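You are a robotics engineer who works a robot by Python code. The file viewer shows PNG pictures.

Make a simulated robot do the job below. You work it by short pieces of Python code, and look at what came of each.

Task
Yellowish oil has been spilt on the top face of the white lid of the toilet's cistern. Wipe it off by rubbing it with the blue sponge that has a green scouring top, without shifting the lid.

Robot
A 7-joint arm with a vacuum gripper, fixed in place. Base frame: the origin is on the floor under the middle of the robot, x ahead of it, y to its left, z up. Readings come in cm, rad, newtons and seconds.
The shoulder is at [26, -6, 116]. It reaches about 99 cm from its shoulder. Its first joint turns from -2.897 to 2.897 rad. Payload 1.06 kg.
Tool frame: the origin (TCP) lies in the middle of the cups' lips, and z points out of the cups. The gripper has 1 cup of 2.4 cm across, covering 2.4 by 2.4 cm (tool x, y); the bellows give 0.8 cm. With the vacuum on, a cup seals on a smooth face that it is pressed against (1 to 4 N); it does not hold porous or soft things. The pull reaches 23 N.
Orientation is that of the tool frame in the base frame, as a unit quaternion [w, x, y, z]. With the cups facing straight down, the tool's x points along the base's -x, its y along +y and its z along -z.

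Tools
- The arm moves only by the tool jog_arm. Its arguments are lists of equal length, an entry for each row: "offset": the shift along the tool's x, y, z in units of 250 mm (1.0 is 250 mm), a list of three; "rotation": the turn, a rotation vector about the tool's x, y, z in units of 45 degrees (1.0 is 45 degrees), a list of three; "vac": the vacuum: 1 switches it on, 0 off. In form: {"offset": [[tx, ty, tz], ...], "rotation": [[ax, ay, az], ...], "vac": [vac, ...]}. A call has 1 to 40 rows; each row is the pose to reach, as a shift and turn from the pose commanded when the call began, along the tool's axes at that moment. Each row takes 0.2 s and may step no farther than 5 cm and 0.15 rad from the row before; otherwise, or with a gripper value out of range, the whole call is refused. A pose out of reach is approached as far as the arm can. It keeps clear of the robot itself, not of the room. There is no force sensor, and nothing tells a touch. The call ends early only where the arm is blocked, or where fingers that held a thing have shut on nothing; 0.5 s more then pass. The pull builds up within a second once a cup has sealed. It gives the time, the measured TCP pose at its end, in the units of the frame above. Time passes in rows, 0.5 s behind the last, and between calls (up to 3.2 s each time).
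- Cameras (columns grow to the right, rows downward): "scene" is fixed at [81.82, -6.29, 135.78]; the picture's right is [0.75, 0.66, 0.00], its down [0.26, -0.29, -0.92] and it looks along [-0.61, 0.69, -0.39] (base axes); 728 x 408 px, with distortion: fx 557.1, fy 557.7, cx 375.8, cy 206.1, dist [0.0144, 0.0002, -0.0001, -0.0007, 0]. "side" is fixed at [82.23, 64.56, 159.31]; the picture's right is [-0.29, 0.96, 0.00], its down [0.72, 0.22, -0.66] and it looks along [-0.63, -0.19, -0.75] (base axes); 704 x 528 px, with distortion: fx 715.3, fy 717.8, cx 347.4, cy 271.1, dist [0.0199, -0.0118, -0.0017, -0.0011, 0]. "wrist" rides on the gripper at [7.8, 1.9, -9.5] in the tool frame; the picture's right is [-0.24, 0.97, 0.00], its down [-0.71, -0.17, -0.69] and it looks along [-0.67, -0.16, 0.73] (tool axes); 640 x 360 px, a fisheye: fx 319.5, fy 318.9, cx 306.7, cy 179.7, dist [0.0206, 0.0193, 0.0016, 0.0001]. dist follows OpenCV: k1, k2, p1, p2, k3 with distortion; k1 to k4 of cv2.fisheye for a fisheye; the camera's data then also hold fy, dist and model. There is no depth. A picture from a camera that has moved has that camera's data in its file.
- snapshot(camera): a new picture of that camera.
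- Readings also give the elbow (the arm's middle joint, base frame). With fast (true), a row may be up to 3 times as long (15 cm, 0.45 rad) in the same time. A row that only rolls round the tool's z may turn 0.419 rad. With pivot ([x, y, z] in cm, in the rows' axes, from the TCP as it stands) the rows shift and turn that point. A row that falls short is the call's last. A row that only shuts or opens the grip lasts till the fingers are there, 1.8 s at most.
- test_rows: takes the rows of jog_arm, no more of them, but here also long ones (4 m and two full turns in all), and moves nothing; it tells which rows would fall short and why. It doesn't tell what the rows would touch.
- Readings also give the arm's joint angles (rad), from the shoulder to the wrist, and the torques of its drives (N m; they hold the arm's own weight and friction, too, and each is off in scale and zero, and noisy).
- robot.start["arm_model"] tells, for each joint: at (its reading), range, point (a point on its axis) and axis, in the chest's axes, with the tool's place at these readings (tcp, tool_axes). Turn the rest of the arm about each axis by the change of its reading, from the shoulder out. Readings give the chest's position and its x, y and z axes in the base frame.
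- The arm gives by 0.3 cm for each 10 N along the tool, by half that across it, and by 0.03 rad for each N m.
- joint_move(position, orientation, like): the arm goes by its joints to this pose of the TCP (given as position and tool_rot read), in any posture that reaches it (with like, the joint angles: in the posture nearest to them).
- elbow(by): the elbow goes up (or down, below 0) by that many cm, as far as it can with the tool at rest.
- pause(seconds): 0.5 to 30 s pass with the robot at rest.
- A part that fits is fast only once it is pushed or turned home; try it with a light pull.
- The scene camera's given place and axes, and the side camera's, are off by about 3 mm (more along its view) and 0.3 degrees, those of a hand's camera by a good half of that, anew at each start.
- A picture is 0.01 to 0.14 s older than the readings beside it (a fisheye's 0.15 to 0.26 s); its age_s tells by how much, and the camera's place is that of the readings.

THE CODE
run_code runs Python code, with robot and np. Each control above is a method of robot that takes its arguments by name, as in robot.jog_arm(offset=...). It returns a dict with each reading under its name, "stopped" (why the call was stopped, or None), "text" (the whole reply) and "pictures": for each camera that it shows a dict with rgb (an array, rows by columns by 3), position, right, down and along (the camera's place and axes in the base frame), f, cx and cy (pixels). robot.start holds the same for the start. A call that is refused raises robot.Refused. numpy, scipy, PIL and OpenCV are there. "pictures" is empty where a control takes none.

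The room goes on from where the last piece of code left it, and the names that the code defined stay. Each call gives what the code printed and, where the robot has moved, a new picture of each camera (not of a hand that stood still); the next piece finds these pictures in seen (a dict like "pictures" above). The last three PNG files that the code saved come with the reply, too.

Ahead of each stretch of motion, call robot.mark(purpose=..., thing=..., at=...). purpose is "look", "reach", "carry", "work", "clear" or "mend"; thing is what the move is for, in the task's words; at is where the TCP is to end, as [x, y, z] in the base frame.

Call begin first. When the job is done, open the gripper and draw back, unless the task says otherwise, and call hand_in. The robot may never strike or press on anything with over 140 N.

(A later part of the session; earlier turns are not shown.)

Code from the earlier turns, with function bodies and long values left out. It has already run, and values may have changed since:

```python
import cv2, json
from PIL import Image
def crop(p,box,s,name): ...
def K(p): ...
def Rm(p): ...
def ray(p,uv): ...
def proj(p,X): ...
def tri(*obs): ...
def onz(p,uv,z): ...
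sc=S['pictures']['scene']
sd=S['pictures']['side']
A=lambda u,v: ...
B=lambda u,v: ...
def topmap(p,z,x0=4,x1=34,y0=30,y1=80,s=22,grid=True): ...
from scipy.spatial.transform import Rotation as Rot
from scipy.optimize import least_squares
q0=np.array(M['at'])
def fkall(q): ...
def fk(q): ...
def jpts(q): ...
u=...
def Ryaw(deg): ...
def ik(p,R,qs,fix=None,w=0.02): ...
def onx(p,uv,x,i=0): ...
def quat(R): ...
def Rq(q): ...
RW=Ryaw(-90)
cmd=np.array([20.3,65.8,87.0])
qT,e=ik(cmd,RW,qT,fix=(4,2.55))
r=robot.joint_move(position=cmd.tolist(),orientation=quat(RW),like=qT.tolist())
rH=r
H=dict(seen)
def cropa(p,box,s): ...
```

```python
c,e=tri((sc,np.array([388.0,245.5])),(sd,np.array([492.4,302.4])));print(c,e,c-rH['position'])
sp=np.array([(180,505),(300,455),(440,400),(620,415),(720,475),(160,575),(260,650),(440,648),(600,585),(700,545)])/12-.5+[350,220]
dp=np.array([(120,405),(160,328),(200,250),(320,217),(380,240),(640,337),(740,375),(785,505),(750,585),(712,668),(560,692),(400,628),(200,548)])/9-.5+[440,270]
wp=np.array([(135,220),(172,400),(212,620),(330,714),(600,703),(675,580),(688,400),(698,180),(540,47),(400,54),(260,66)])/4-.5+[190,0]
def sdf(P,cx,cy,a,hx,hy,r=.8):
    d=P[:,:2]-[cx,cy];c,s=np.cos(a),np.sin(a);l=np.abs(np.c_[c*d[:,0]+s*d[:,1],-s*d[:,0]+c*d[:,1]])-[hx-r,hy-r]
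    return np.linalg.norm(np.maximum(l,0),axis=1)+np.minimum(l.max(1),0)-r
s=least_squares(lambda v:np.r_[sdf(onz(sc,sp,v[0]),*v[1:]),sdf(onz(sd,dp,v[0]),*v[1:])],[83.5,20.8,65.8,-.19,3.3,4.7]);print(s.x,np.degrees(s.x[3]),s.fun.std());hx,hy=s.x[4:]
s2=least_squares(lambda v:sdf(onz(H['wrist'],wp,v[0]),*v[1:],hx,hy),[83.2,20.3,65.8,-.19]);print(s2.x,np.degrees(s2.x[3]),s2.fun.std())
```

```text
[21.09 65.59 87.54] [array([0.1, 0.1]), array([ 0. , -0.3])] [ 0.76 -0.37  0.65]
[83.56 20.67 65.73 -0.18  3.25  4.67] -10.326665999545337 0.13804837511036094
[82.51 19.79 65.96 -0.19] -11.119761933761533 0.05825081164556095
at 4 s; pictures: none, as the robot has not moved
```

```python
OFF=np.array([0.8,-0.3,0.7])
def go(pts):
    global cmd
    pts=np.array(pts,float);o=(pts-cmd)@RW/25
    r=robot.jog_arm(offset=o.tolist(),rotation=[[0,0,0]]*len(o),vac=[0]*len(o));cmd=pts[-1].copy();print(r['stopped']);print(r['text']);return r
def jac(q):
    x=fk(q)[0];P,Ax=jpts(q);return np.cross(Ax,(x-P)/100)
print(jac(np.array(rH['joint angles'])))
robot.mark(purpose='reach',thing='blue sponge with green scouring top',at=[19.85,65.9,82.0])
r1=go([(20.05,65.85,85.3),(19.85,65.9,83.7),(19.85,65.9,82.9),(19.85,65.9,82.4),(19.85,65.9,82.0)])
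```

```text
[[ 0.72  0.06  0.  ]
 [-0.07 -0.28 -0.69]
 [-0.44  0.05  0.21]
 [-0.19 -0.36 -0.26]
 [-0.18 -0.01  0.06]
 [-0.05  0.19  0.  ]
 [ 0.   -0.   -0.  ]]
None
clock: 4.8
position: [19.85, 65.99, 82.06]
tool_rot: [-0.002, 0.708, 0.706, 0.001]
joint angles: [-1.354, 1.45, 0.602, 0.794, 2.435, -1.045, 0.269]
joint torques: [-1.75, -40.09, 4.4, -5.7, 0.53, -0.17, 0.09]
elbow: [32.61, 34.63, 117.8]
joints allow a turn about the tool's z of: [2.793, -3.316]
chest position: [26.08, 0.08, 115.96]
chest axes: [[1.0, 0.0, -0.0008], [0.0, 1.0, -0.0011], [0.0008, 0.0011, 1.0]]
at 5 s; pictures: scene, wrist, side
```

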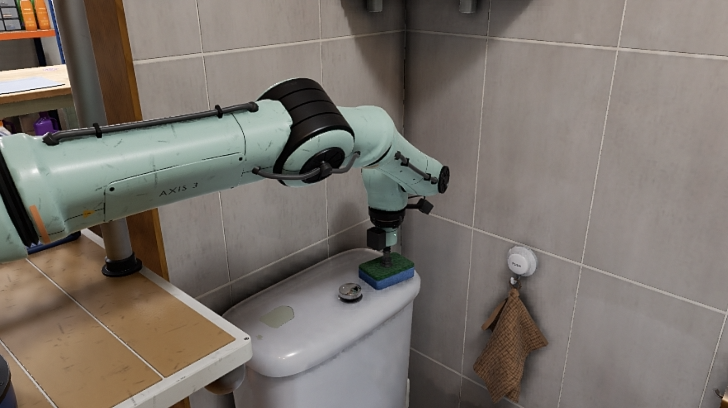

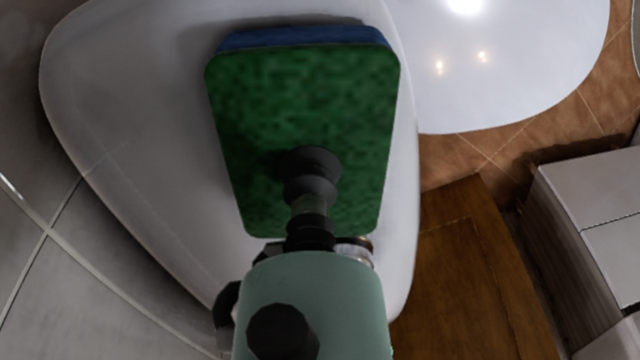

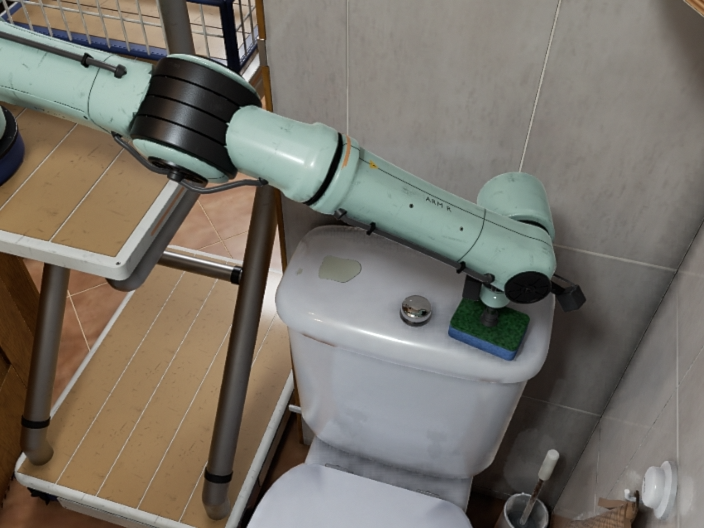

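```python
P1=dict(seen)
Image.fromarray(np.hstack([cropa(H['wrist'],(265,125,355,265),6),cropa(P1['wrist'],(265,125,355,265),6)])).point(lambda v:min(255,int(255*(v/255)**.6))).save('a.png')
Image.fromarray(np.hstack([cropa(H['scene'],(350,220,425,295),8),cropa(P1['scene'],(350,220,425,295),8)])).save('b.png')
w=P1['wrist'];p=np.array(r1['position']);d=w['position']-p;d[2]=0;d/=np.linalg.norm(d)
for c in (0,.2,.4,.6,.8): print(c,proj(w,p+1.2*d+[0,0,c]),proj(w,p+0.9*d+[0,0,c+2.7]))
print(proj(w,p+1.2*d))
```

```text
0 [[308.75 137.14]] [[309.18 196.09]]
0.2 [[308.77 140.35]] [[309.21 200.81]]
0.4 [[308.8  143.65]] [[309.25 205.67]]
0.6 [[308.82 147.05]] [[309.28 210.67]]
0.8 [[308.85 150.54]] [[309.32 215.81]]
[[308.75 137.14]]
at 5 s; pictures: a.png, b.png
```

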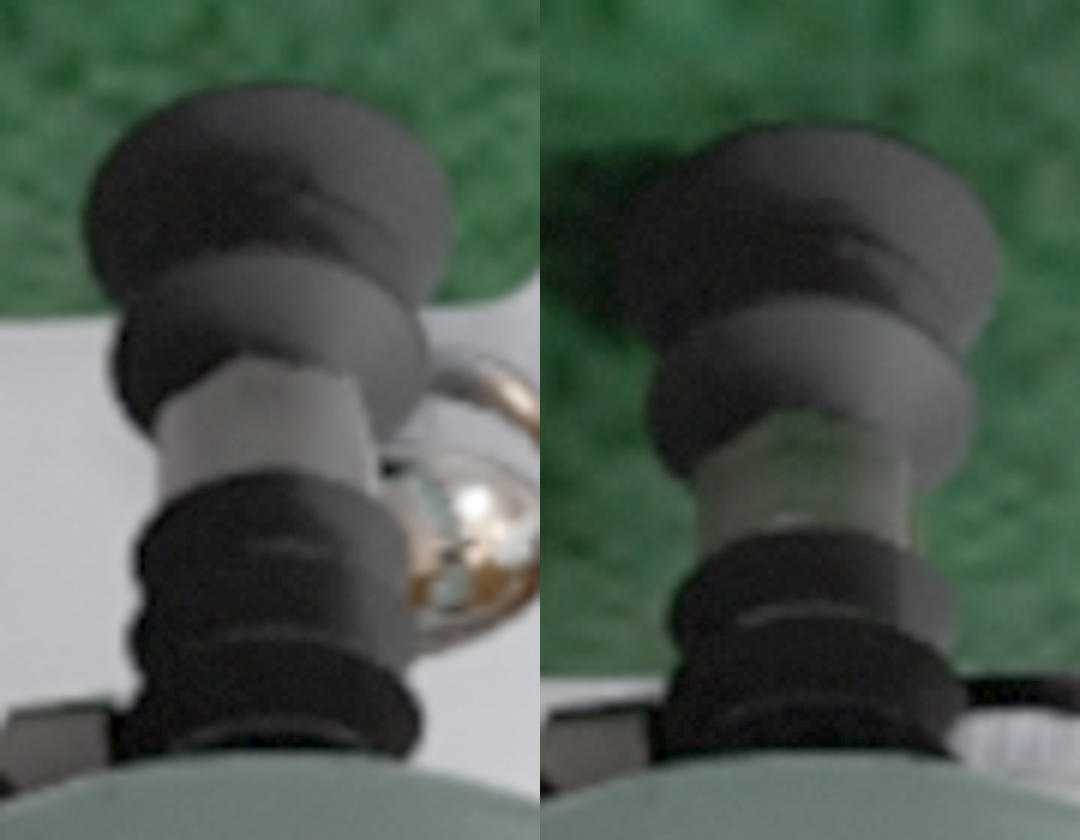

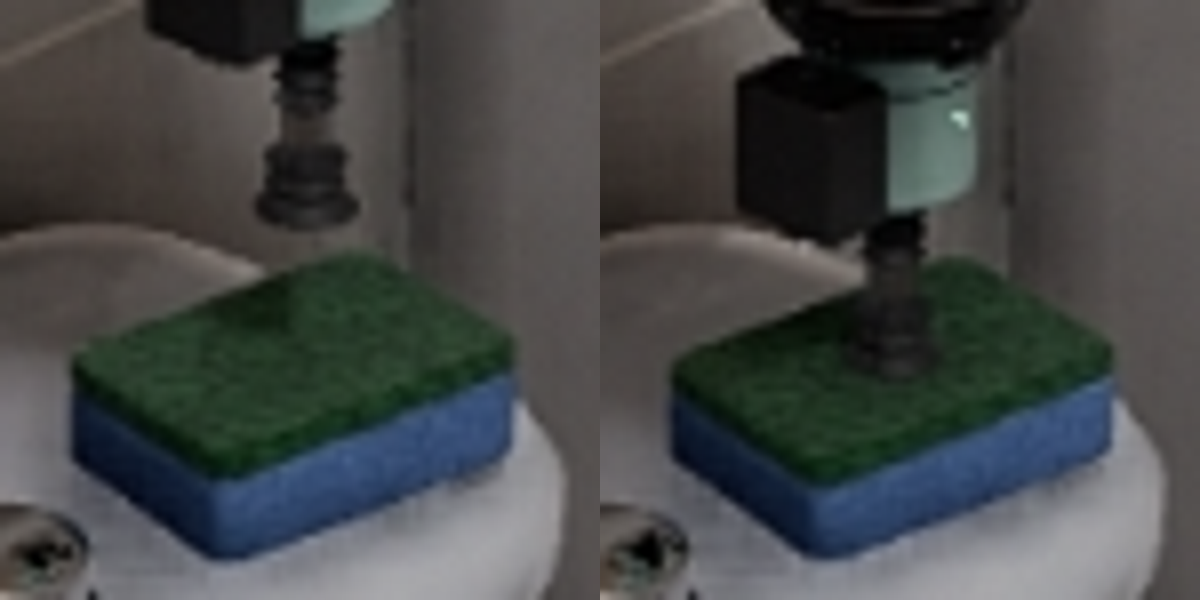

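```python
from scipy.interpolate import PchipInterpolator
def path(way,step=1.2,ease=True):
    W=np.vstack([cmd,way]);s=np.r_[0,np.cumsum(np.linalg.norm(np.diff(W,axis=0),axis=1))];f=PchipInterpolator(s,W)
    n=max(3,int(np.ceil(s[-1]/step))+1);w=np.ones(n)
    if ease: w[0]=w[-1]=.5
    return f(np.cumsum(w)/w.sum()*s[-1])
robot.mark(purpose='carry',thing='blue sponge with green scouring top',at=[14.0,65.2,81.85])
r2=go(path([(19.0,65.9,81.85),(16,65.7,81.85),(14.0,65.2,81.85)],1.0))
```

```text
None
clock: 6.5
position: [14.17, 65.44, 81.77]
tool_rot: [-0.001, 0.708, 0.706, 0.0]
joint angles: [-1.435, 1.461, 0.609, 0.784, 2.426, -1.049, 0.347]
joint torques: [-0.2, -41.5, 3.95, -7.17, 0.62, 0.04, -0.04]
elbow: [29.64, 35.43, 117.2]
joints allow a turn about the tool's z of: [2.793, -3.316]
chest position: [26.07, 0.08, 115.96]
chest axes: [[1.0, -0.0001, -0.0007], [0.0001, 1.0, -0.0012], [0.0007, 0.0012, 1.0]]
at 7 s; pictures: scene, wrist, side
```

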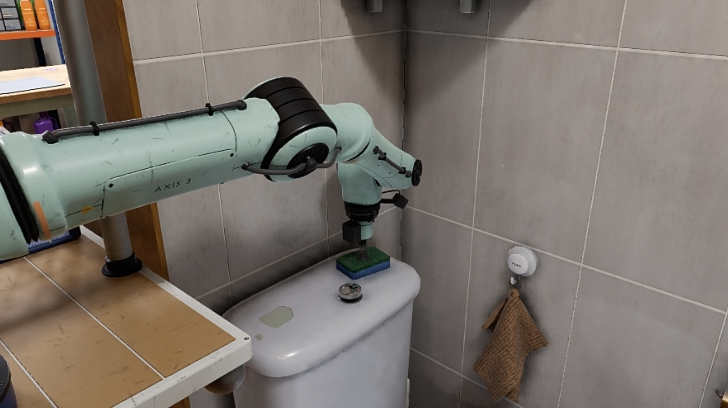

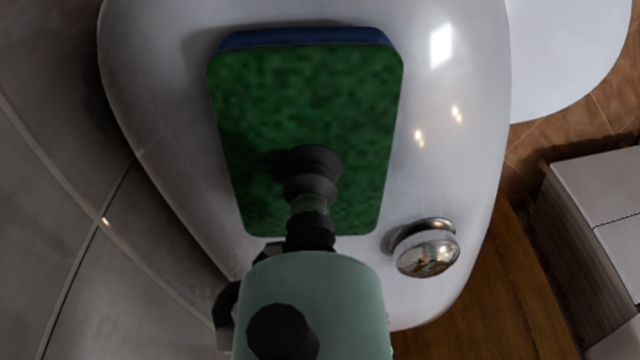

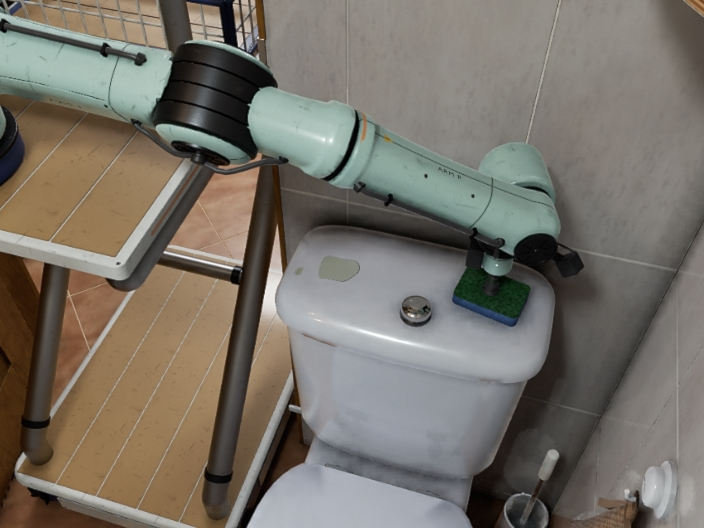

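```python
P2=dict(seen)
def avg(cam,n=6):
    ims=[robot.snapshot(camera=cam)['pictures'][cam] for _ in range(n)];p=dict(ims[-1]);p['rgb']=np.mean([i['rgb'] for i in ims],0).round().astype(np.uint8);return p
def st(im,lo=60,hi=190): return np.clip((im.astype(float)-lo)*255/(hi-lo),0,255).astype(np.uint8)
Image.fromarray(st(np.vstack([np.hstack([cropa(p,(270,225,390,315),5) for p in (sd,H['side'])]),np.hstack([cropa(p,(270,225,390,315),5) for p in (P1['side'],P2['side'])])]))).save('a.png')
Image.fromarray(st(np.vstack([np.hstack([cropa(p,(215,280,335,370),5) for p in (sc,H['scene'])]),np.hstack([cropa(p,(215,280,335,370),5) for p in (P1['scene'],P2['scene'])])]))).save('b.png')
Image.fromarray(st(topmap(P2['side'],80.6))).save('c.png')
```

```text
at 7 s; pictures: a.png, b.png, c.png
```

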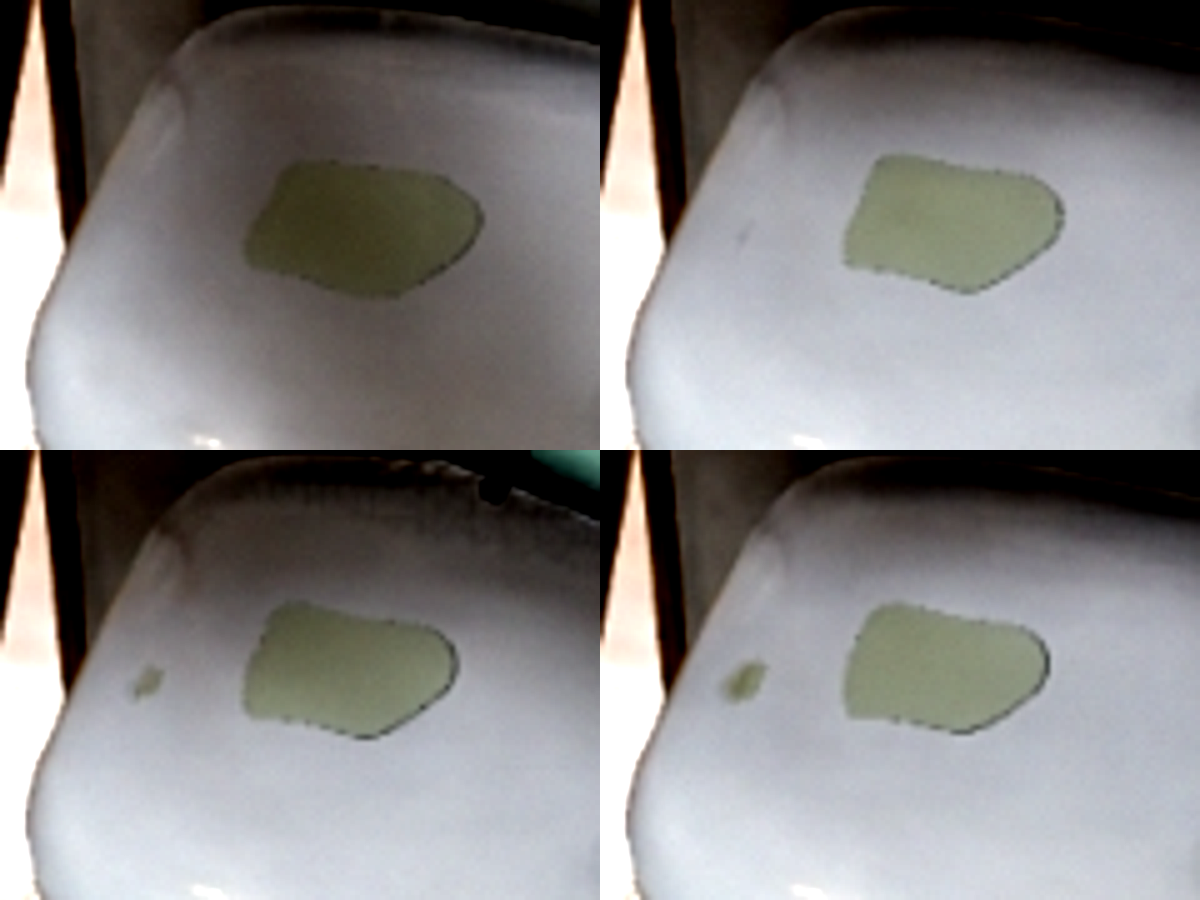

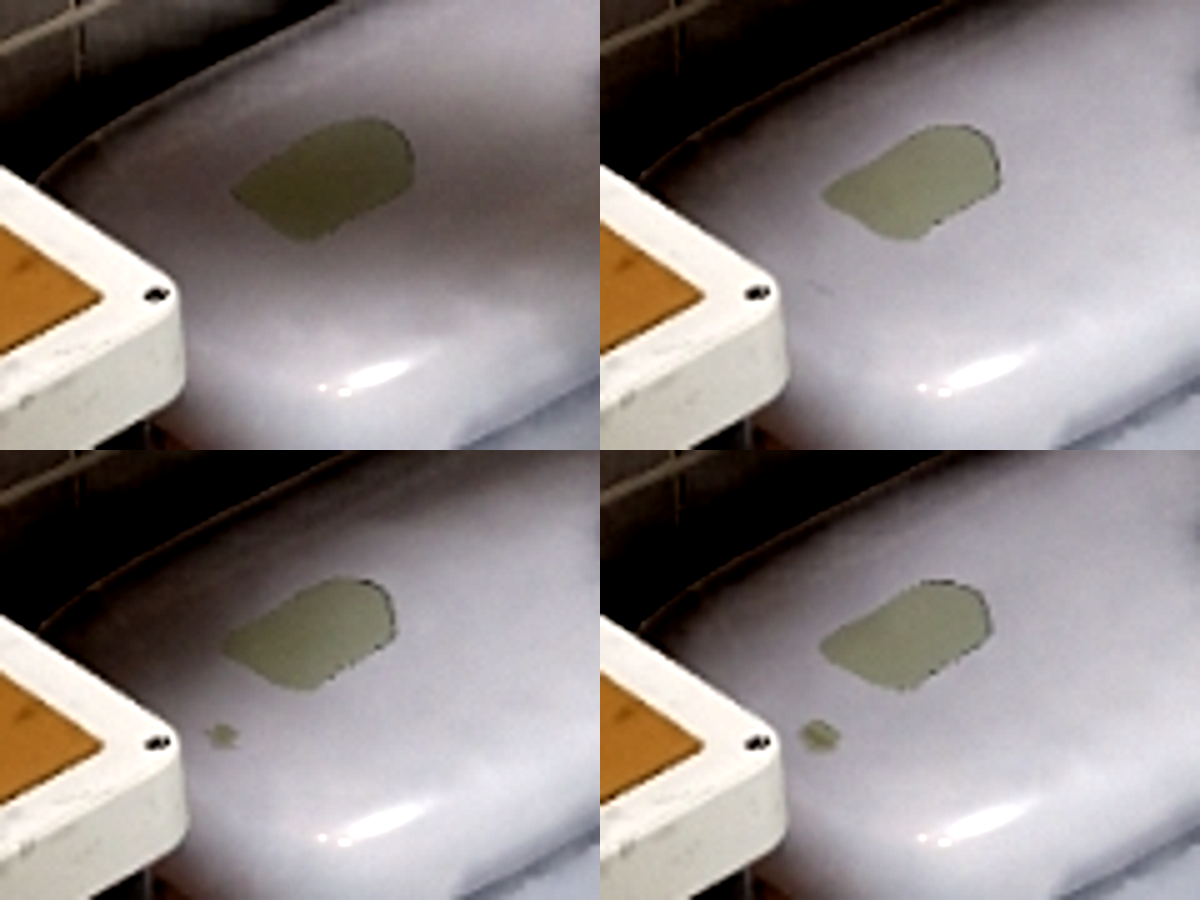

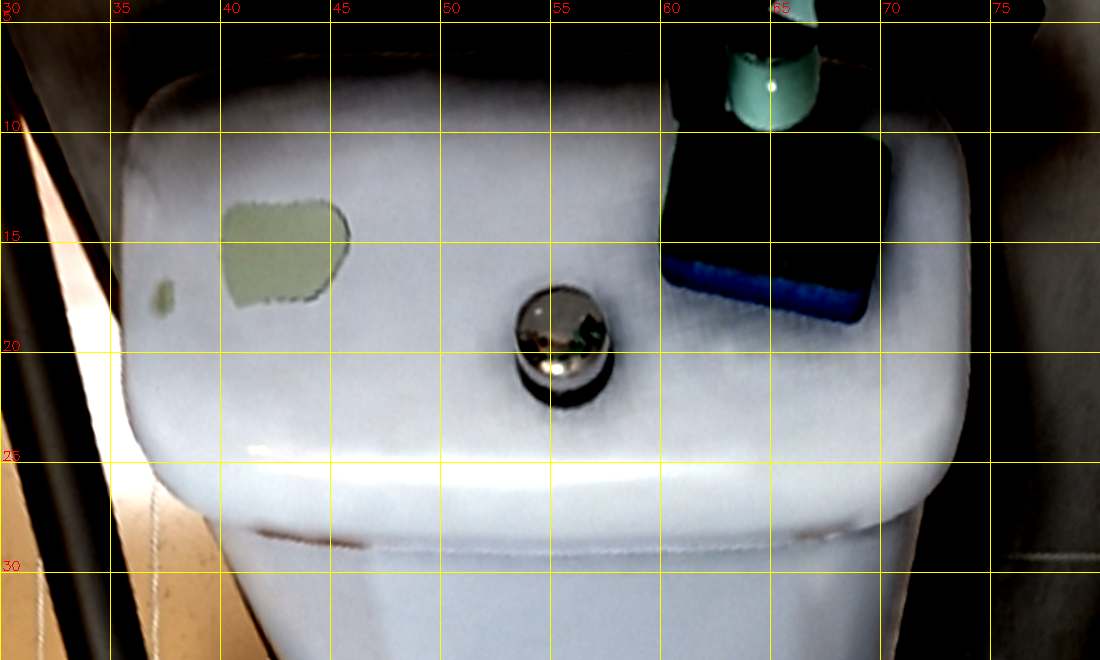

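```python
def yel(p):
    a=p['rgb'].astype(float);return ((a[...,0]+a[...,1])/2-a[...,2])/(a.mean(2)+1)
def cen(p,box):
    y=yel(p)[box[1]:box[3],box[0]:box[2]];y=np.clip(y-np.percentile(y,20)-.03,0,.12);v,u=np.mgrid[box[1]:box[3],box[0]:box[2]]
    return np.array([(u*y).sum(),(v*y).sum()])/y.sum()
for Pp in (P1,P2):
    a=cen(Pp['scene'],(252,330,268,345));b=cen(Pp['side'],(291,262,309,281));X,e=tri((sc,a),(sd,b));print(a,b,X,e,X-OFF)
    a=cen(Pp['scene'],(256,300,300,331));b=cen(Pp['side'],(314,250,370,288));X,e=tri((sc,a),(sd,b));print(a,b,X,e,X-OFF)
q=np.array(r2['joint angles'])
for p in [(12.3,60,81.85),(12.3,52,81.85),(14.5,46,81.85),(15.2,40,81.7)]:
    q,e=ik(np.array(p),RW,q);P,Ax=jpts(q);print(p,q,P[3],P[5]+11.7*Ax[5])
pp=path([(12.6,63,81.85),(12.2,59,81.85),(12.2,53,81.85),(13.2,49,81.85),(14.7,45.5,81.8),(15.2,40.6,81.7)],2.2);print(pp)
print(robot.test_rows(offset=((pp-cmd)@RW/25).tolist(),rotation=[[0,0,0]]*len(pp),vac=[0]*len(pp))['text'])
print([round(float(sdf(np.array([[19.6,56.0]]),p[0],p[1],-.19,hx,hy)[0]-2.2),1) for p in pp])
```

```text
[259.   336.39] [299.29 270.63] [17.38 37.5  80.46] [array([-0.1, -0.1]), array([0. , 0.1])] [16.58 37.8  79.76]
[272.94 314.53] [337.46 266.28] [14.88 42.61 80.76] [array([0.9, 1. ]), array([ 0. , -1.6])] [14.08 42.91 80.06]
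[258.42 336.87] [298.52 270.78] [17.4  37.39 80.42] [array([ 0., -0.]), array([ 0., -0.])] [16.6  37.69 79.72]
[275.59 316.51] [336.62 268.03] [15.4  42.64 80.7 ] [array([0.3, 0.3]), array([ 0. , -0.5])] [14.6  42.94 80.  ]
(12.3, 60, 81.85) [-1.4   1.36  0.6   1.07  2.37 -0.92  0.51] [ 30.84  34.95 121.58] [ 22.53  65.68 101.65]
(12.3, 52, 81.85) [-1.36  1.23  0.58  1.41  2.29 -0.75  0.69] [ 32.49  33.71 126.62] [ 21.3   59.48 101.65]
(14.5, 46, 81.85) [-1.32  1.15  0.54  1.64  2.22 -0.63  0.81] [ 33.96  32.41 129.93] [ 22.6   54.45 101.65]
(15.2, 40, 81.7) [-1.34  1.08  0.48  1.83  2.14 -0.5   0.95] [ 33.11  31.5  132.61] [ 21.99  49.53 101.5 ]
[[13.27 64.34 81.85]
 [12.5  62.46 81.85]
 [12.25 60.34 81.85]
 [12.2  58.19 81.85]
 [12.2  56.06 81.85]
 [12.2  53.94 81.85]
 [12.33 51.84 81.85]
 [12.94 49.78 81.85]
 [13.73 47.8  81.84]
 [14.62 45.86 81.81]
 [14.96 43.82 81.77]
 [15.17 41.69 81.73]
 [15.2  40.6  81.7 ]]
every row is in reach
[3.2, 2.8, 2.6, 2.2, 1.8, 1.4, 1.2, 1.5, 2.6, 4.0, 6.0, 8.0, 9.1]
at 7 s; pictures: scene, wrist, side
```

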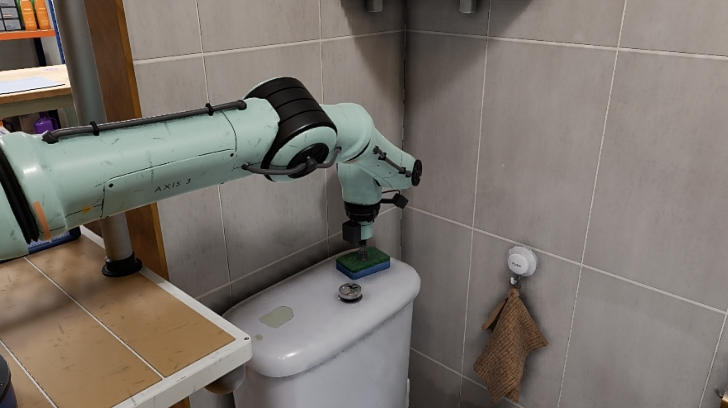

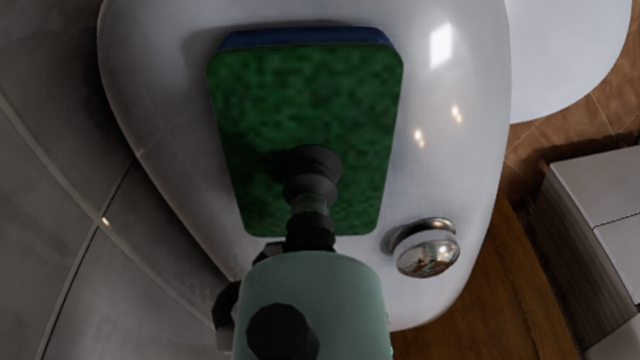

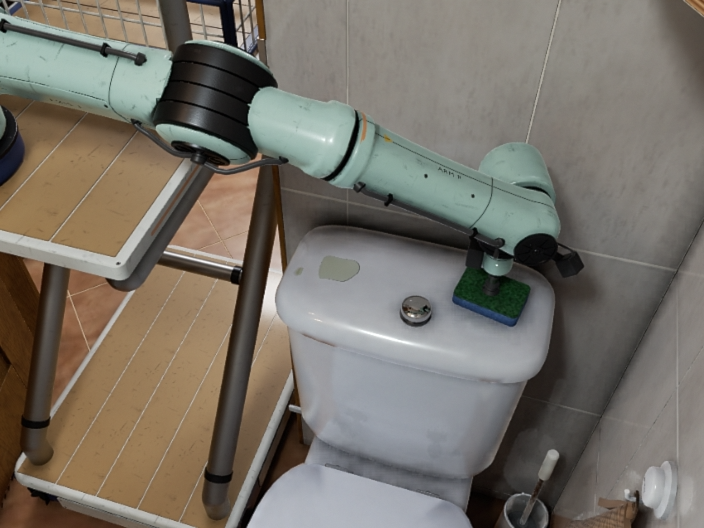

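```python
robot.mark(purpose='carry',thing='blue sponge with green scouring top',at=[13.3,49.0,81.85])
r3=go(path([(12.6,63,81.85),(12.2,59,81.85),(12.2,53,81.85),(13.3,49,81.85)],2.2))
w=r3['pictures']['wrist'];g=w['rgb'].astype(int);m=(g[...,1]>g[...,0]*1.4+3)&(g[...,1]>g[...,2]*1.3+3);m[245:]=0
v,u=np.nonzero(m);print(u.mean(),v.mean(),m.sum(),np.percentile(v,1))
Image.fromarray(w['rgb']).save('a.png')
if abs(u.mean()-306)<25 and 20<np.percentile(v,1)<70:
    robot.mark(purpose='work',thing='oil on the cistern lid',at=[14.4,47.5,81.8])
    a=path([(14.6,45.5,81.8),(15.1,41.0,81.7)],1.6);c0=cmd;cmd=a[-1];b=path([(14.9,44,81.75),(14.4,47.5,81.8)],1.6);cmd=c0
    r4=go(np.vstack([a,b]))
```

```text
None
clock: 8.7
position: [13.28, 48.98, 81.85]
tool_rot: [-0.001, 0.707, 0.707, 0.0]
joint angles: [-1.332, 1.189, 0.565, 1.534, 2.251, -0.693, 0.754]
joint torques: [0.63, -35.87, 4.52, -4.85, 0.4, -0.29, -0.05]
elbow: [33.39, 33.23, 128.28]
joints allow a turn about the tool's z of: [2.618, -3.84]
chest position: [26.07, 0.07, 115.96]
chest axes: [[1.0, 0.0001, -0.0007], [-0.0001, 1.0, -0.001], [0.0007, 0.001, 1.0]]
Traceback (most recent call last):
  File "code16", line 4, in <module>
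    w=r3['pictures']['wrist'];g=w['rgb'].astype(int);m=(g[...,1]>g[...,0]*1.4+3)&(g[...,1]>g[...,2]*1.3+3);m[245:]=0
      ~~~~~~~~~~~~~~^^^^^^^^^
KeyError: 'wrist'
at 9 s; pictures: scene, wrist, side
```

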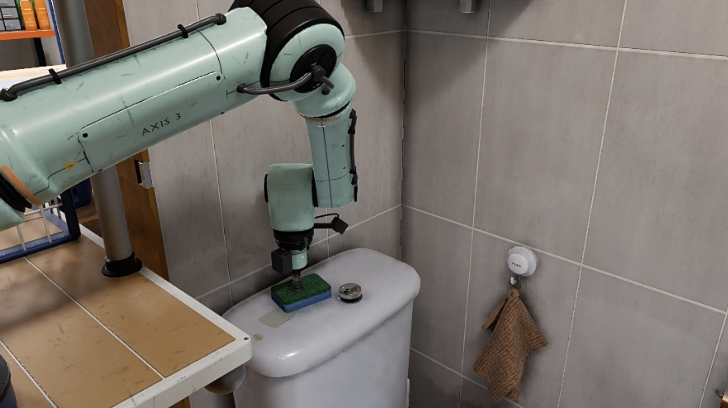

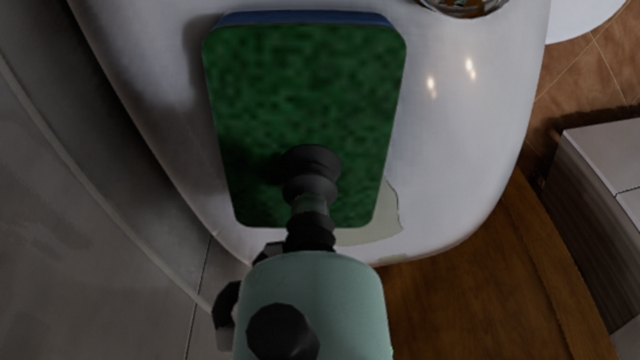

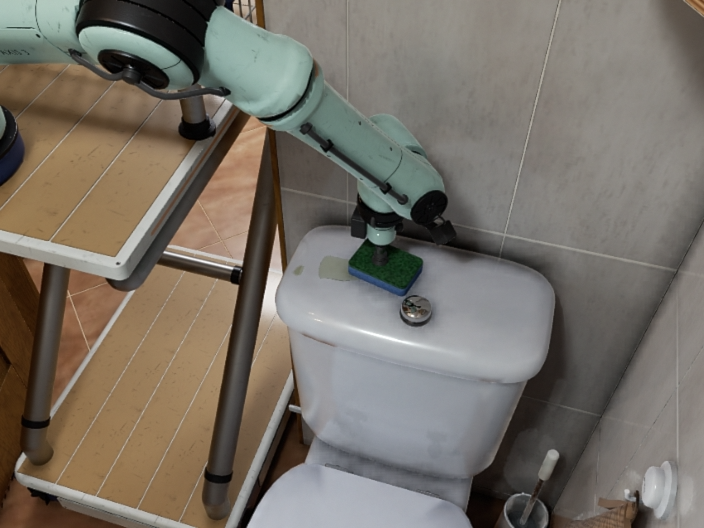

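```python
P3=dict(seen)
def strokes(legs,step=1.6):
    global cmd
    c0=cmd;out=[]
    for l in legs:
        a=path(l,step);out.append(a);cmd=a[-1]
    cmd=c0;return np.vstack(out)
robot.mark(purpose='work',thing='oil on the cistern lid',at=[14.4,47.5,81.8])
r4=go(strokes([[(14.6,46,81.8),(15.1,40.3,81.65)],[(14.9,44,81.75),(14.4,47.5,81.8)]]))
```

```text
None
clock: 11.6
position: [14.48, 47.52, 81.75]
tool_rot: [-0.001, 0.707, 0.707, 0.0]
joint angles: [-1.311, 1.168, 0.555, 1.593, 2.231, -0.66, 0.771]
joint torques: [-0.39, -36.16, 5.06, -5.64, 0.38, 0.34, 0.01]
elbow: [34.07, 32.35, 129.13]
joints allow a turn about the tool's z of: [2.618, -3.84]
chest position: [26.08, 0.06, 115.96]
chest axes: [[1.0, 0.0, -0.0007], [0.0, 1.0, -0.0009], [0.0007, 0.0009, 1.0]]
at 12 s; pictures: scene, wrist, side
```

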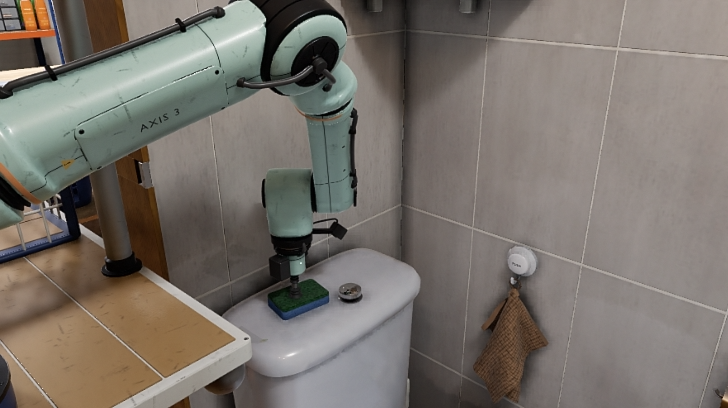

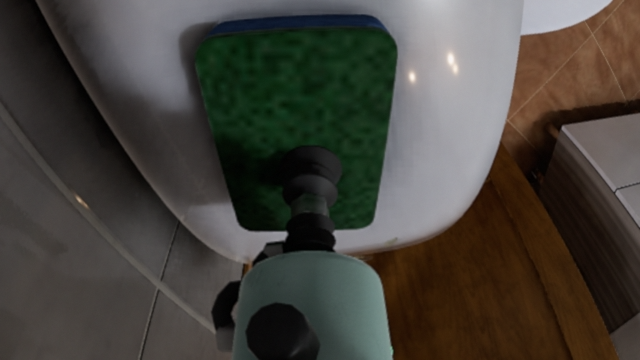

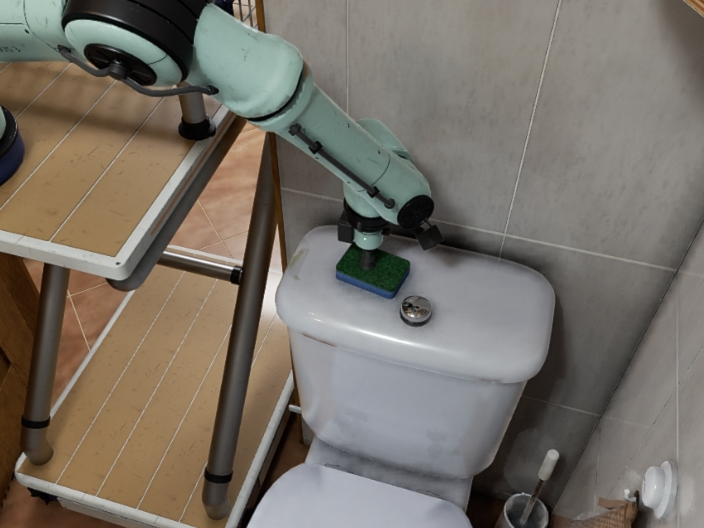

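```python
P4=dict(seen)
def ymap(p): 
    y=cv2.GaussianBlur(yel(p),(0,0),.7);q=dict(p);q['rgb']=np.repeat(np.clip((y+.1)*255/.25,0,255).astype(np.uint8)[...,None],3,2);return q
def show(Pa,Pb):
    Image.fromarray(np.vstack([st(np.hstack([cropa(p['side'],(265,220,385,320),5) for p in (Pa,Pb)]),30,200),np.hstack([cropa(ymap(p['side']),(265,220,385,320),5) for p in (Pa,Pb)])])).save('a.png')
    Image.fromarray(np.vstack([st(np.hstack([cropa(p['scene'],(210,285,330,385),5) for p in (Pa,Pb)]),30,200),np.hstack([cropa(ymap(p['scene']),(210,285,330,385),5) for p in (Pa,Pb)])])).save('b.png')
show(P3,P4)
Image.fromarray(st(cropa(P4['wrist'],(170,190,470,290),4),30,200)).save('c.png')
```

```text
at 12 s; pictures: a.png, b.png, c.png
```

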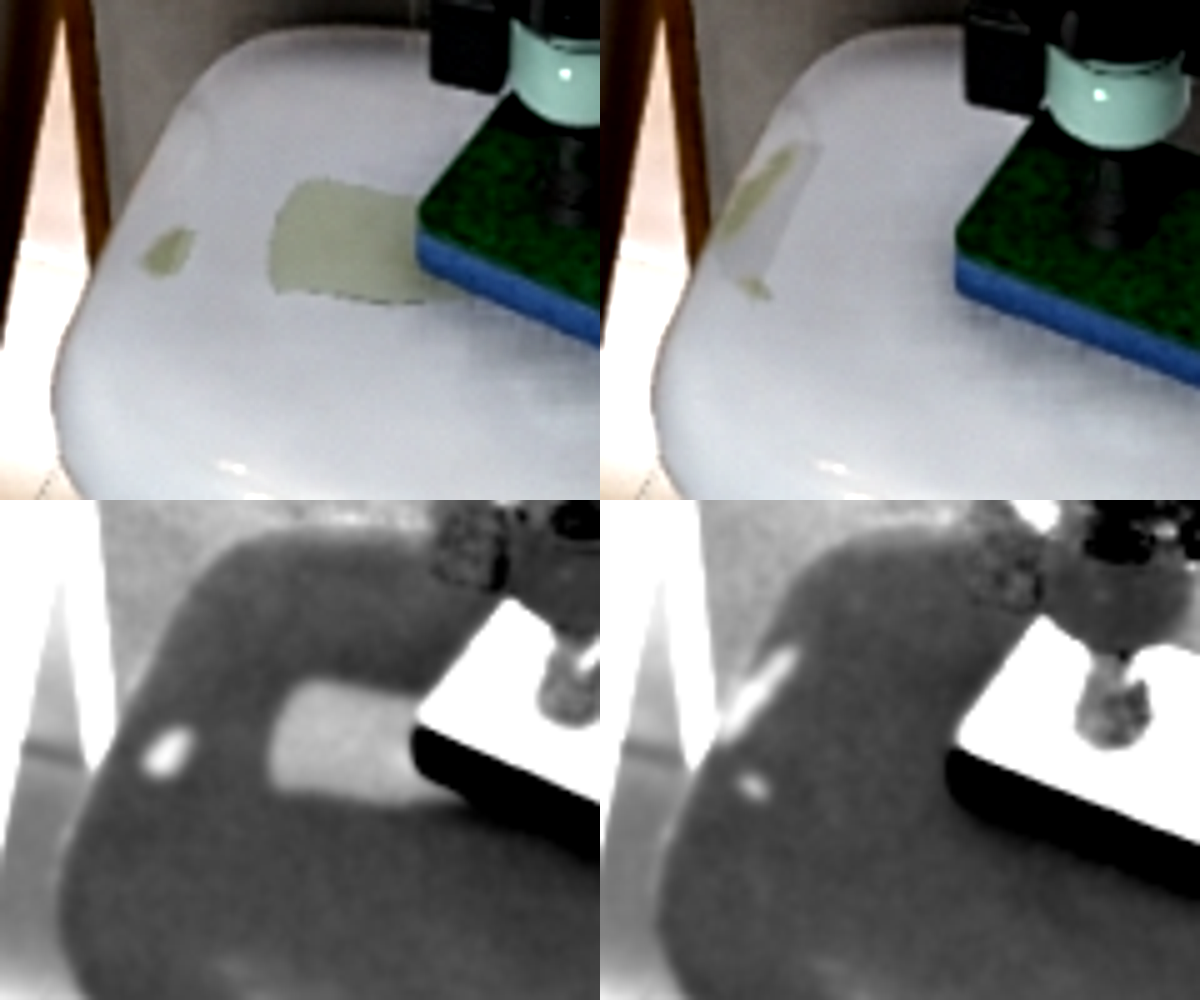

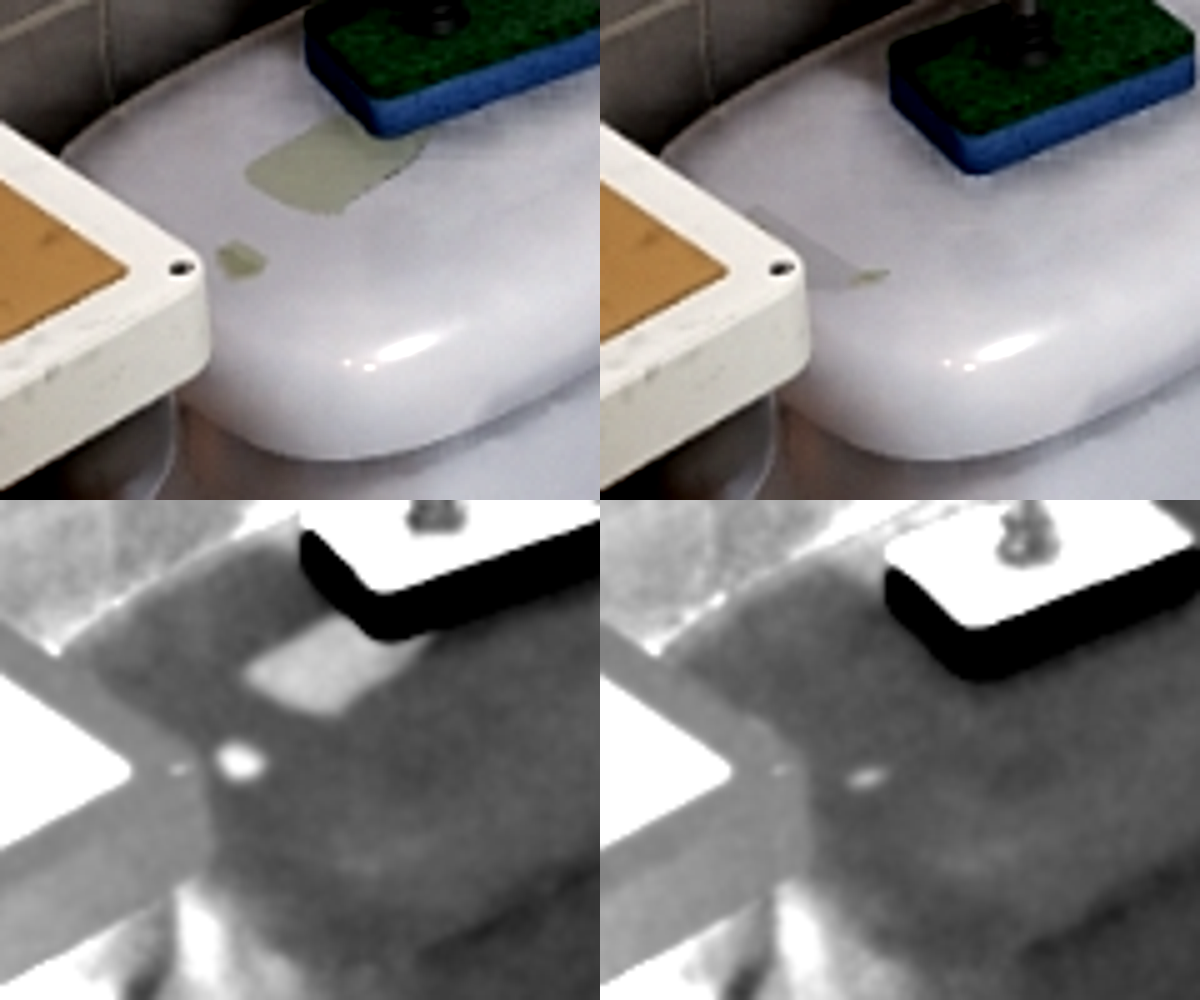

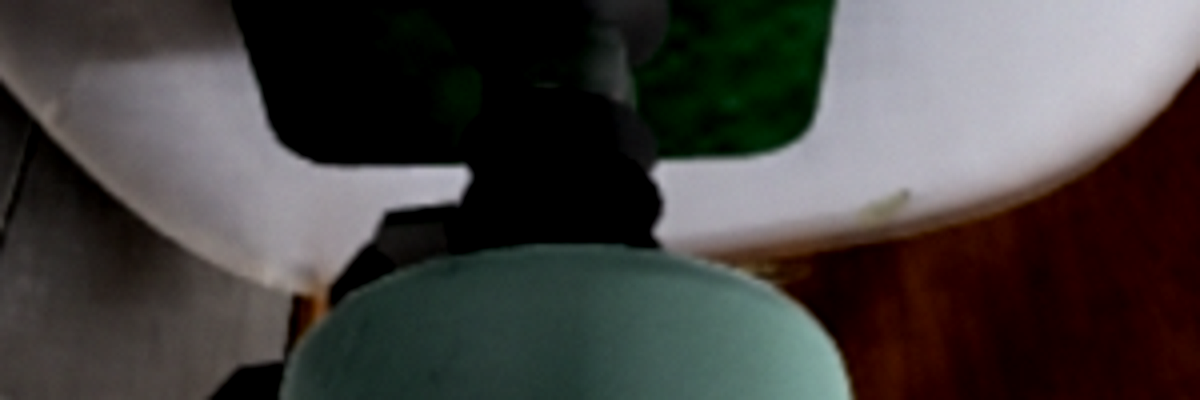

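```python
def gridcrop(p,box,s,stp=10):
    im=cropa(p,box,s).copy();im=(255*(im/255)**.75).astype(np.uint8)
    for u in range(box[0],box[2],stp):
        x=int((u-box[0]+.5)*s);cv2.line(im,(x,0),(x,8),(255,255,0),1);cv2.putText(im,str(u),(x-12,20),0,.38,(255,255,0),1)
    for v in range(box[1],box[3],stp):
        y=int((v-box[1]+.5)*s);cv2.line(im,(0,y),(8,y),(255,255,0),1);cv2.putText(im,str(v),(10,y+4),0,.38,(255,255,0),1)
    return im
from scipy.ndimage import map_coordinates,gaussian_filter
def edge(p,uv,n,L=6):
    n=np.array(n,float);n/=np.linalg.norm(n);t=np.arange(-L,L+.01,.1);pts=np.array(uv)+t[:,None]*n
    b=gaussian_filter(p['rgb'][...,2].astype(float),.8);f=map_coordinates(b,[pts[:,1],pts[:,0]],order=3);i=np.argmin(np.gradient(f));return pts[i]
for nm,Pp,pts in [('P2',P2,[(395,330),(405,327),(420,322)]),('P3',P3,[(376,265),(390,262),(405,259),(425,254)]),('P4',P4,[(362,253),(375,251),(390,249),(410,244)])]:
    w=Pp['wrist']
    for uv in pts:
        e=edge(w,uv,(.2,1));d=ray(w,e)[0];print(nm,e,'slope',np.degrees(np.arctan2(d[2],d[1]))+180,'at y=37',onx(w,e,37,1))
Image.fromarray(np.hstack([st(topmap(P4['side'],80.3,8,24,33,45,50),60,190),st(topmap(P4['scene'],80.3,8,24,33,45,50),60,190)])).save('a.png')
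Image.fromarray(np.vstack([gridcrop(P2['wrist'],(340,280,500,350),6),gridcrop(P3['wrist'],(320,210,480,280),6)])).save('b.png')
a=cen(P4['scene'],(256,334,272,346));b=cen(P4['side'],(290,272,303,284));print(tri((sc,a),(sd,b)))
print(tri((sc,np.array([210+155/5-.5,285+207/5-.5])),(sd,np.array([265+219/5-.5,220+146/5-.5]))))
```

```text
P2 [395.14 330.69] slope 18.529752431254252 at y=37 [[17.43 37.   79.21]]
P2 [405.33 328.67] slope 18.60072946594039 at y=37 [[18.61 37.   79.16]]
P2 [420.39 323.96] slope 18.970002680961414 at y=37 [[20.4 37.  78.9]]
P3 [376.29 266.47] slope 30.19728350666233 at y=37 [[15.48 37.   79.87]]
P3 [388.82 256.12] slope 31.659046602767575 at y=37 [[16.48 37.   79.19]]
P3 [403.82 253.12] slope 31.740851600788773 at y=37 [[17.57 37.   79.15]]
P3 [425.57 256.84] slope 30.41286415230033 at y=37 [[19.03 37.   79.78]]
P4 [361.49 250.45] slope 33.45706193189659 at y=37 [[15.87 37.   79.23]]
P4 [375.27 252.37] slope 32.735058032146185 at y=37 [[16.77 37.   79.56]]
P4 [390.2  249.98] slope 32.72271721691024 at y=37 [[17.78 37.   79.57]]
P4 [409.43 241.16] slope 33.68018916354677 at y=37 [[19.19 37.   79.13]]
(array([18.64, 37.31, 80.42]), [array([0., 0.]), array([ 0. , -0.1])])
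(array([12.68, 37.29, 80.38]), [array([0.1, 0.1]), array([ 0. , -0.2])])
at 12 s; pictures: a.png, b.png
```

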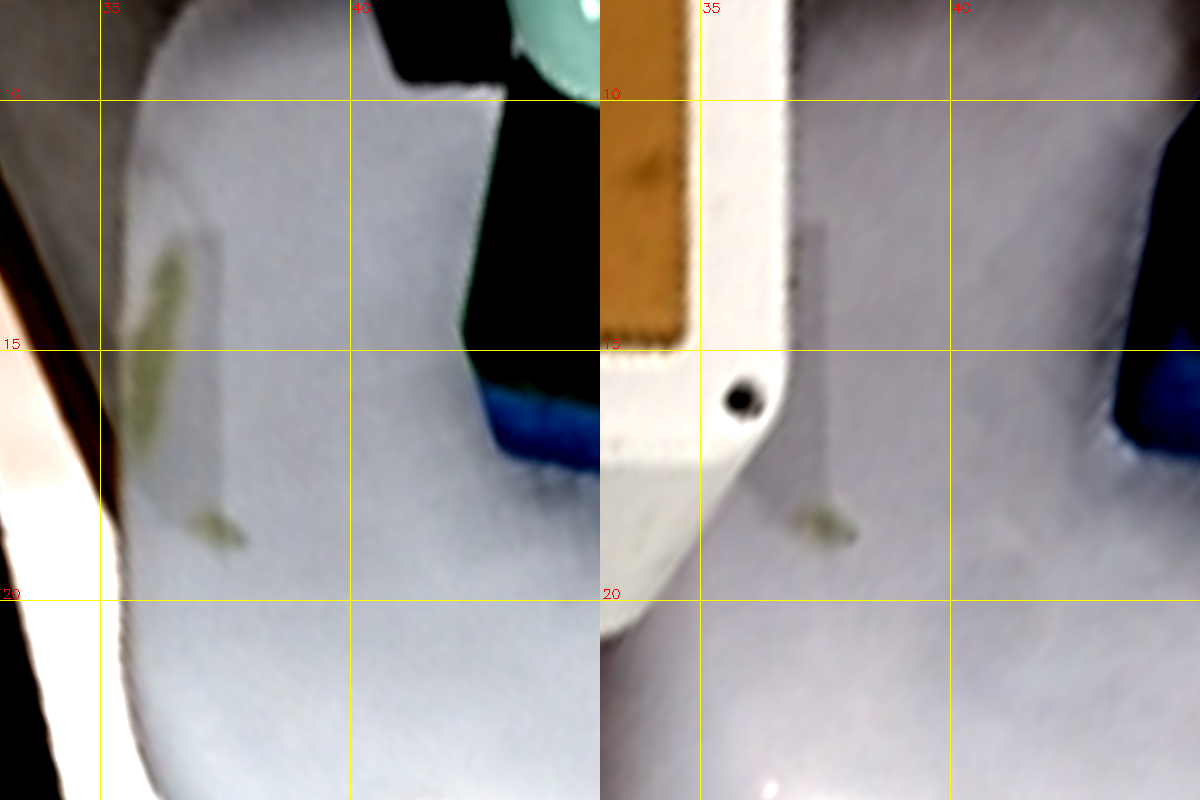

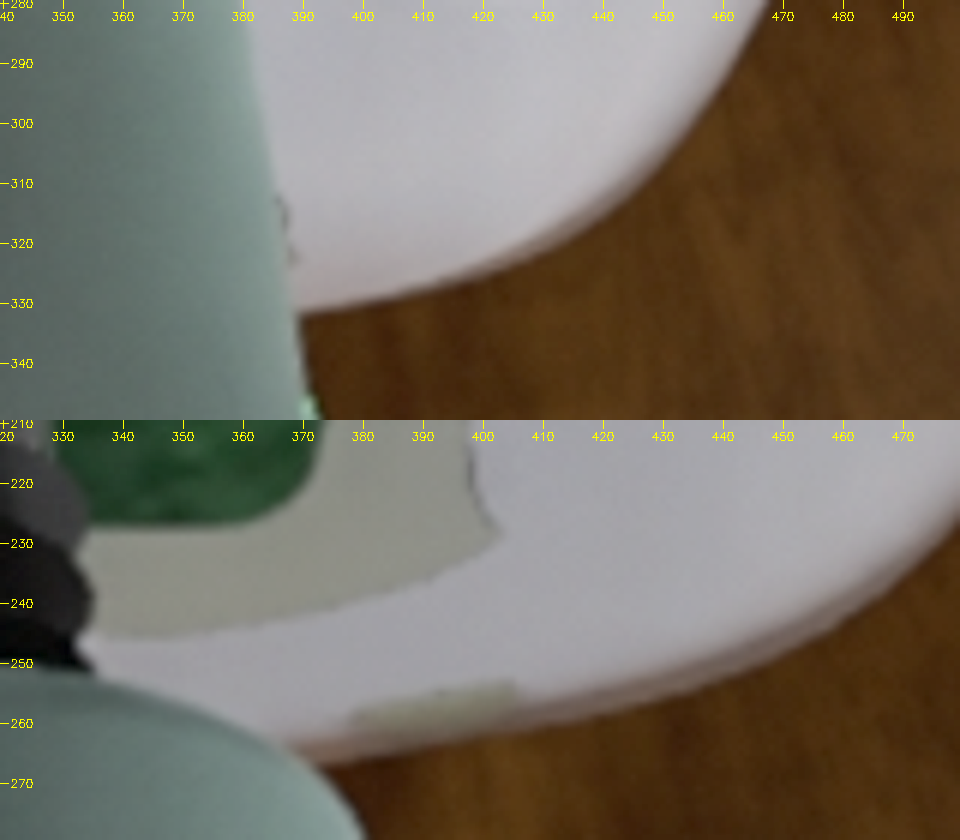

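```python
def sponge_fit(Pp,r):
    w=Pp['wrist'];g=cv2.GaussianBlur(w['rgb'],(0,0),1).astype(int);m=((g[...,1]>g[...,0]*1.25+3)&(g[...,1]>g[...,2]*1.15+3)).astype(np.uint8);m[243:]=0
    m=cv2.morphologyEx(m,cv2.MORPH_OPEN,np.ones((3,3)));c=max(cv2.findContours(m,cv2.RETR_EXTERNAL,cv2.CHAIN_APPROX_NONE)[0],key=cv2.contourArea)
    h=cv2.convexHull(c);c=np.array([p for p in c[:,0] if cv2.pointPolygonTest(h,(float(p[0]),float(p[1])),True)<1.2 and p[1]>1],float)
    p=np.array(r['position']);s=least_squares(lambda v:sdf(onz(w,c,v[0]),*v[1:],hx,hy),[p[2]+.4,p[0],p[1],-.19],loss='soft_l1',f_scale=.1)
    return np.array([s.x[1],s.x[2],s.x[0]]),np.array([s.x[1],s.x[2],s.x[0]])-p,round(np.degrees(s.x[3]),1),round(s.fun.std(),2)
for Pp,r in ((H,rH),(P1,r1),(P2,r2),(P3,r3),(P4,r4)): print(sponge_fit(Pp,r))
Image.fromarray(np.hstack([cropa(p['wrist'],(275,130,350,260),4) for p in (H,P1,P2,P4)])).point(lambda v:min(255,int(255*(v/255)**.55))).save('a.png')
print('screw',tri((sc,np.array([245.7,338.2])),(sd,np.array([121.5,263.5]))))
Image.fromarray(gridcrop(P4['side'],(80,90,290,310),4,20)).save('b.png')
```

```text
(array([19.72, 65.85, 82.22]), array([-0.61, -0.11, -4.67]), np.float64(-10.9), np.float64(0.05))
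(array([19.72, 65.95, 81.98]), array([-0.13, -0.04, -0.08]), np.float64(-10.9), np.float64(0.08))
(array([14.06, 65.35, 81.73]), array([-0.11, -0.09, -0.04]), np.float64(-11.6), np.float64(0.06))
(array([13.36, 49.66, 81.75]), array([ 0.08,  0.68, -0.1 ]), np.float64(-13.7), np.float64(0.05))
(array([14.47, 48.04, 81.69]), array([-0.01,  0.52, -0.06]), np.float64(-11.2), np.float64(0.05))
screw (array([36.1 , 23.02, 97.21]), [array([0.2, 0.2]), array([ 0. , -0.2])])
at 12 s; pictures: a.png, b.png
```

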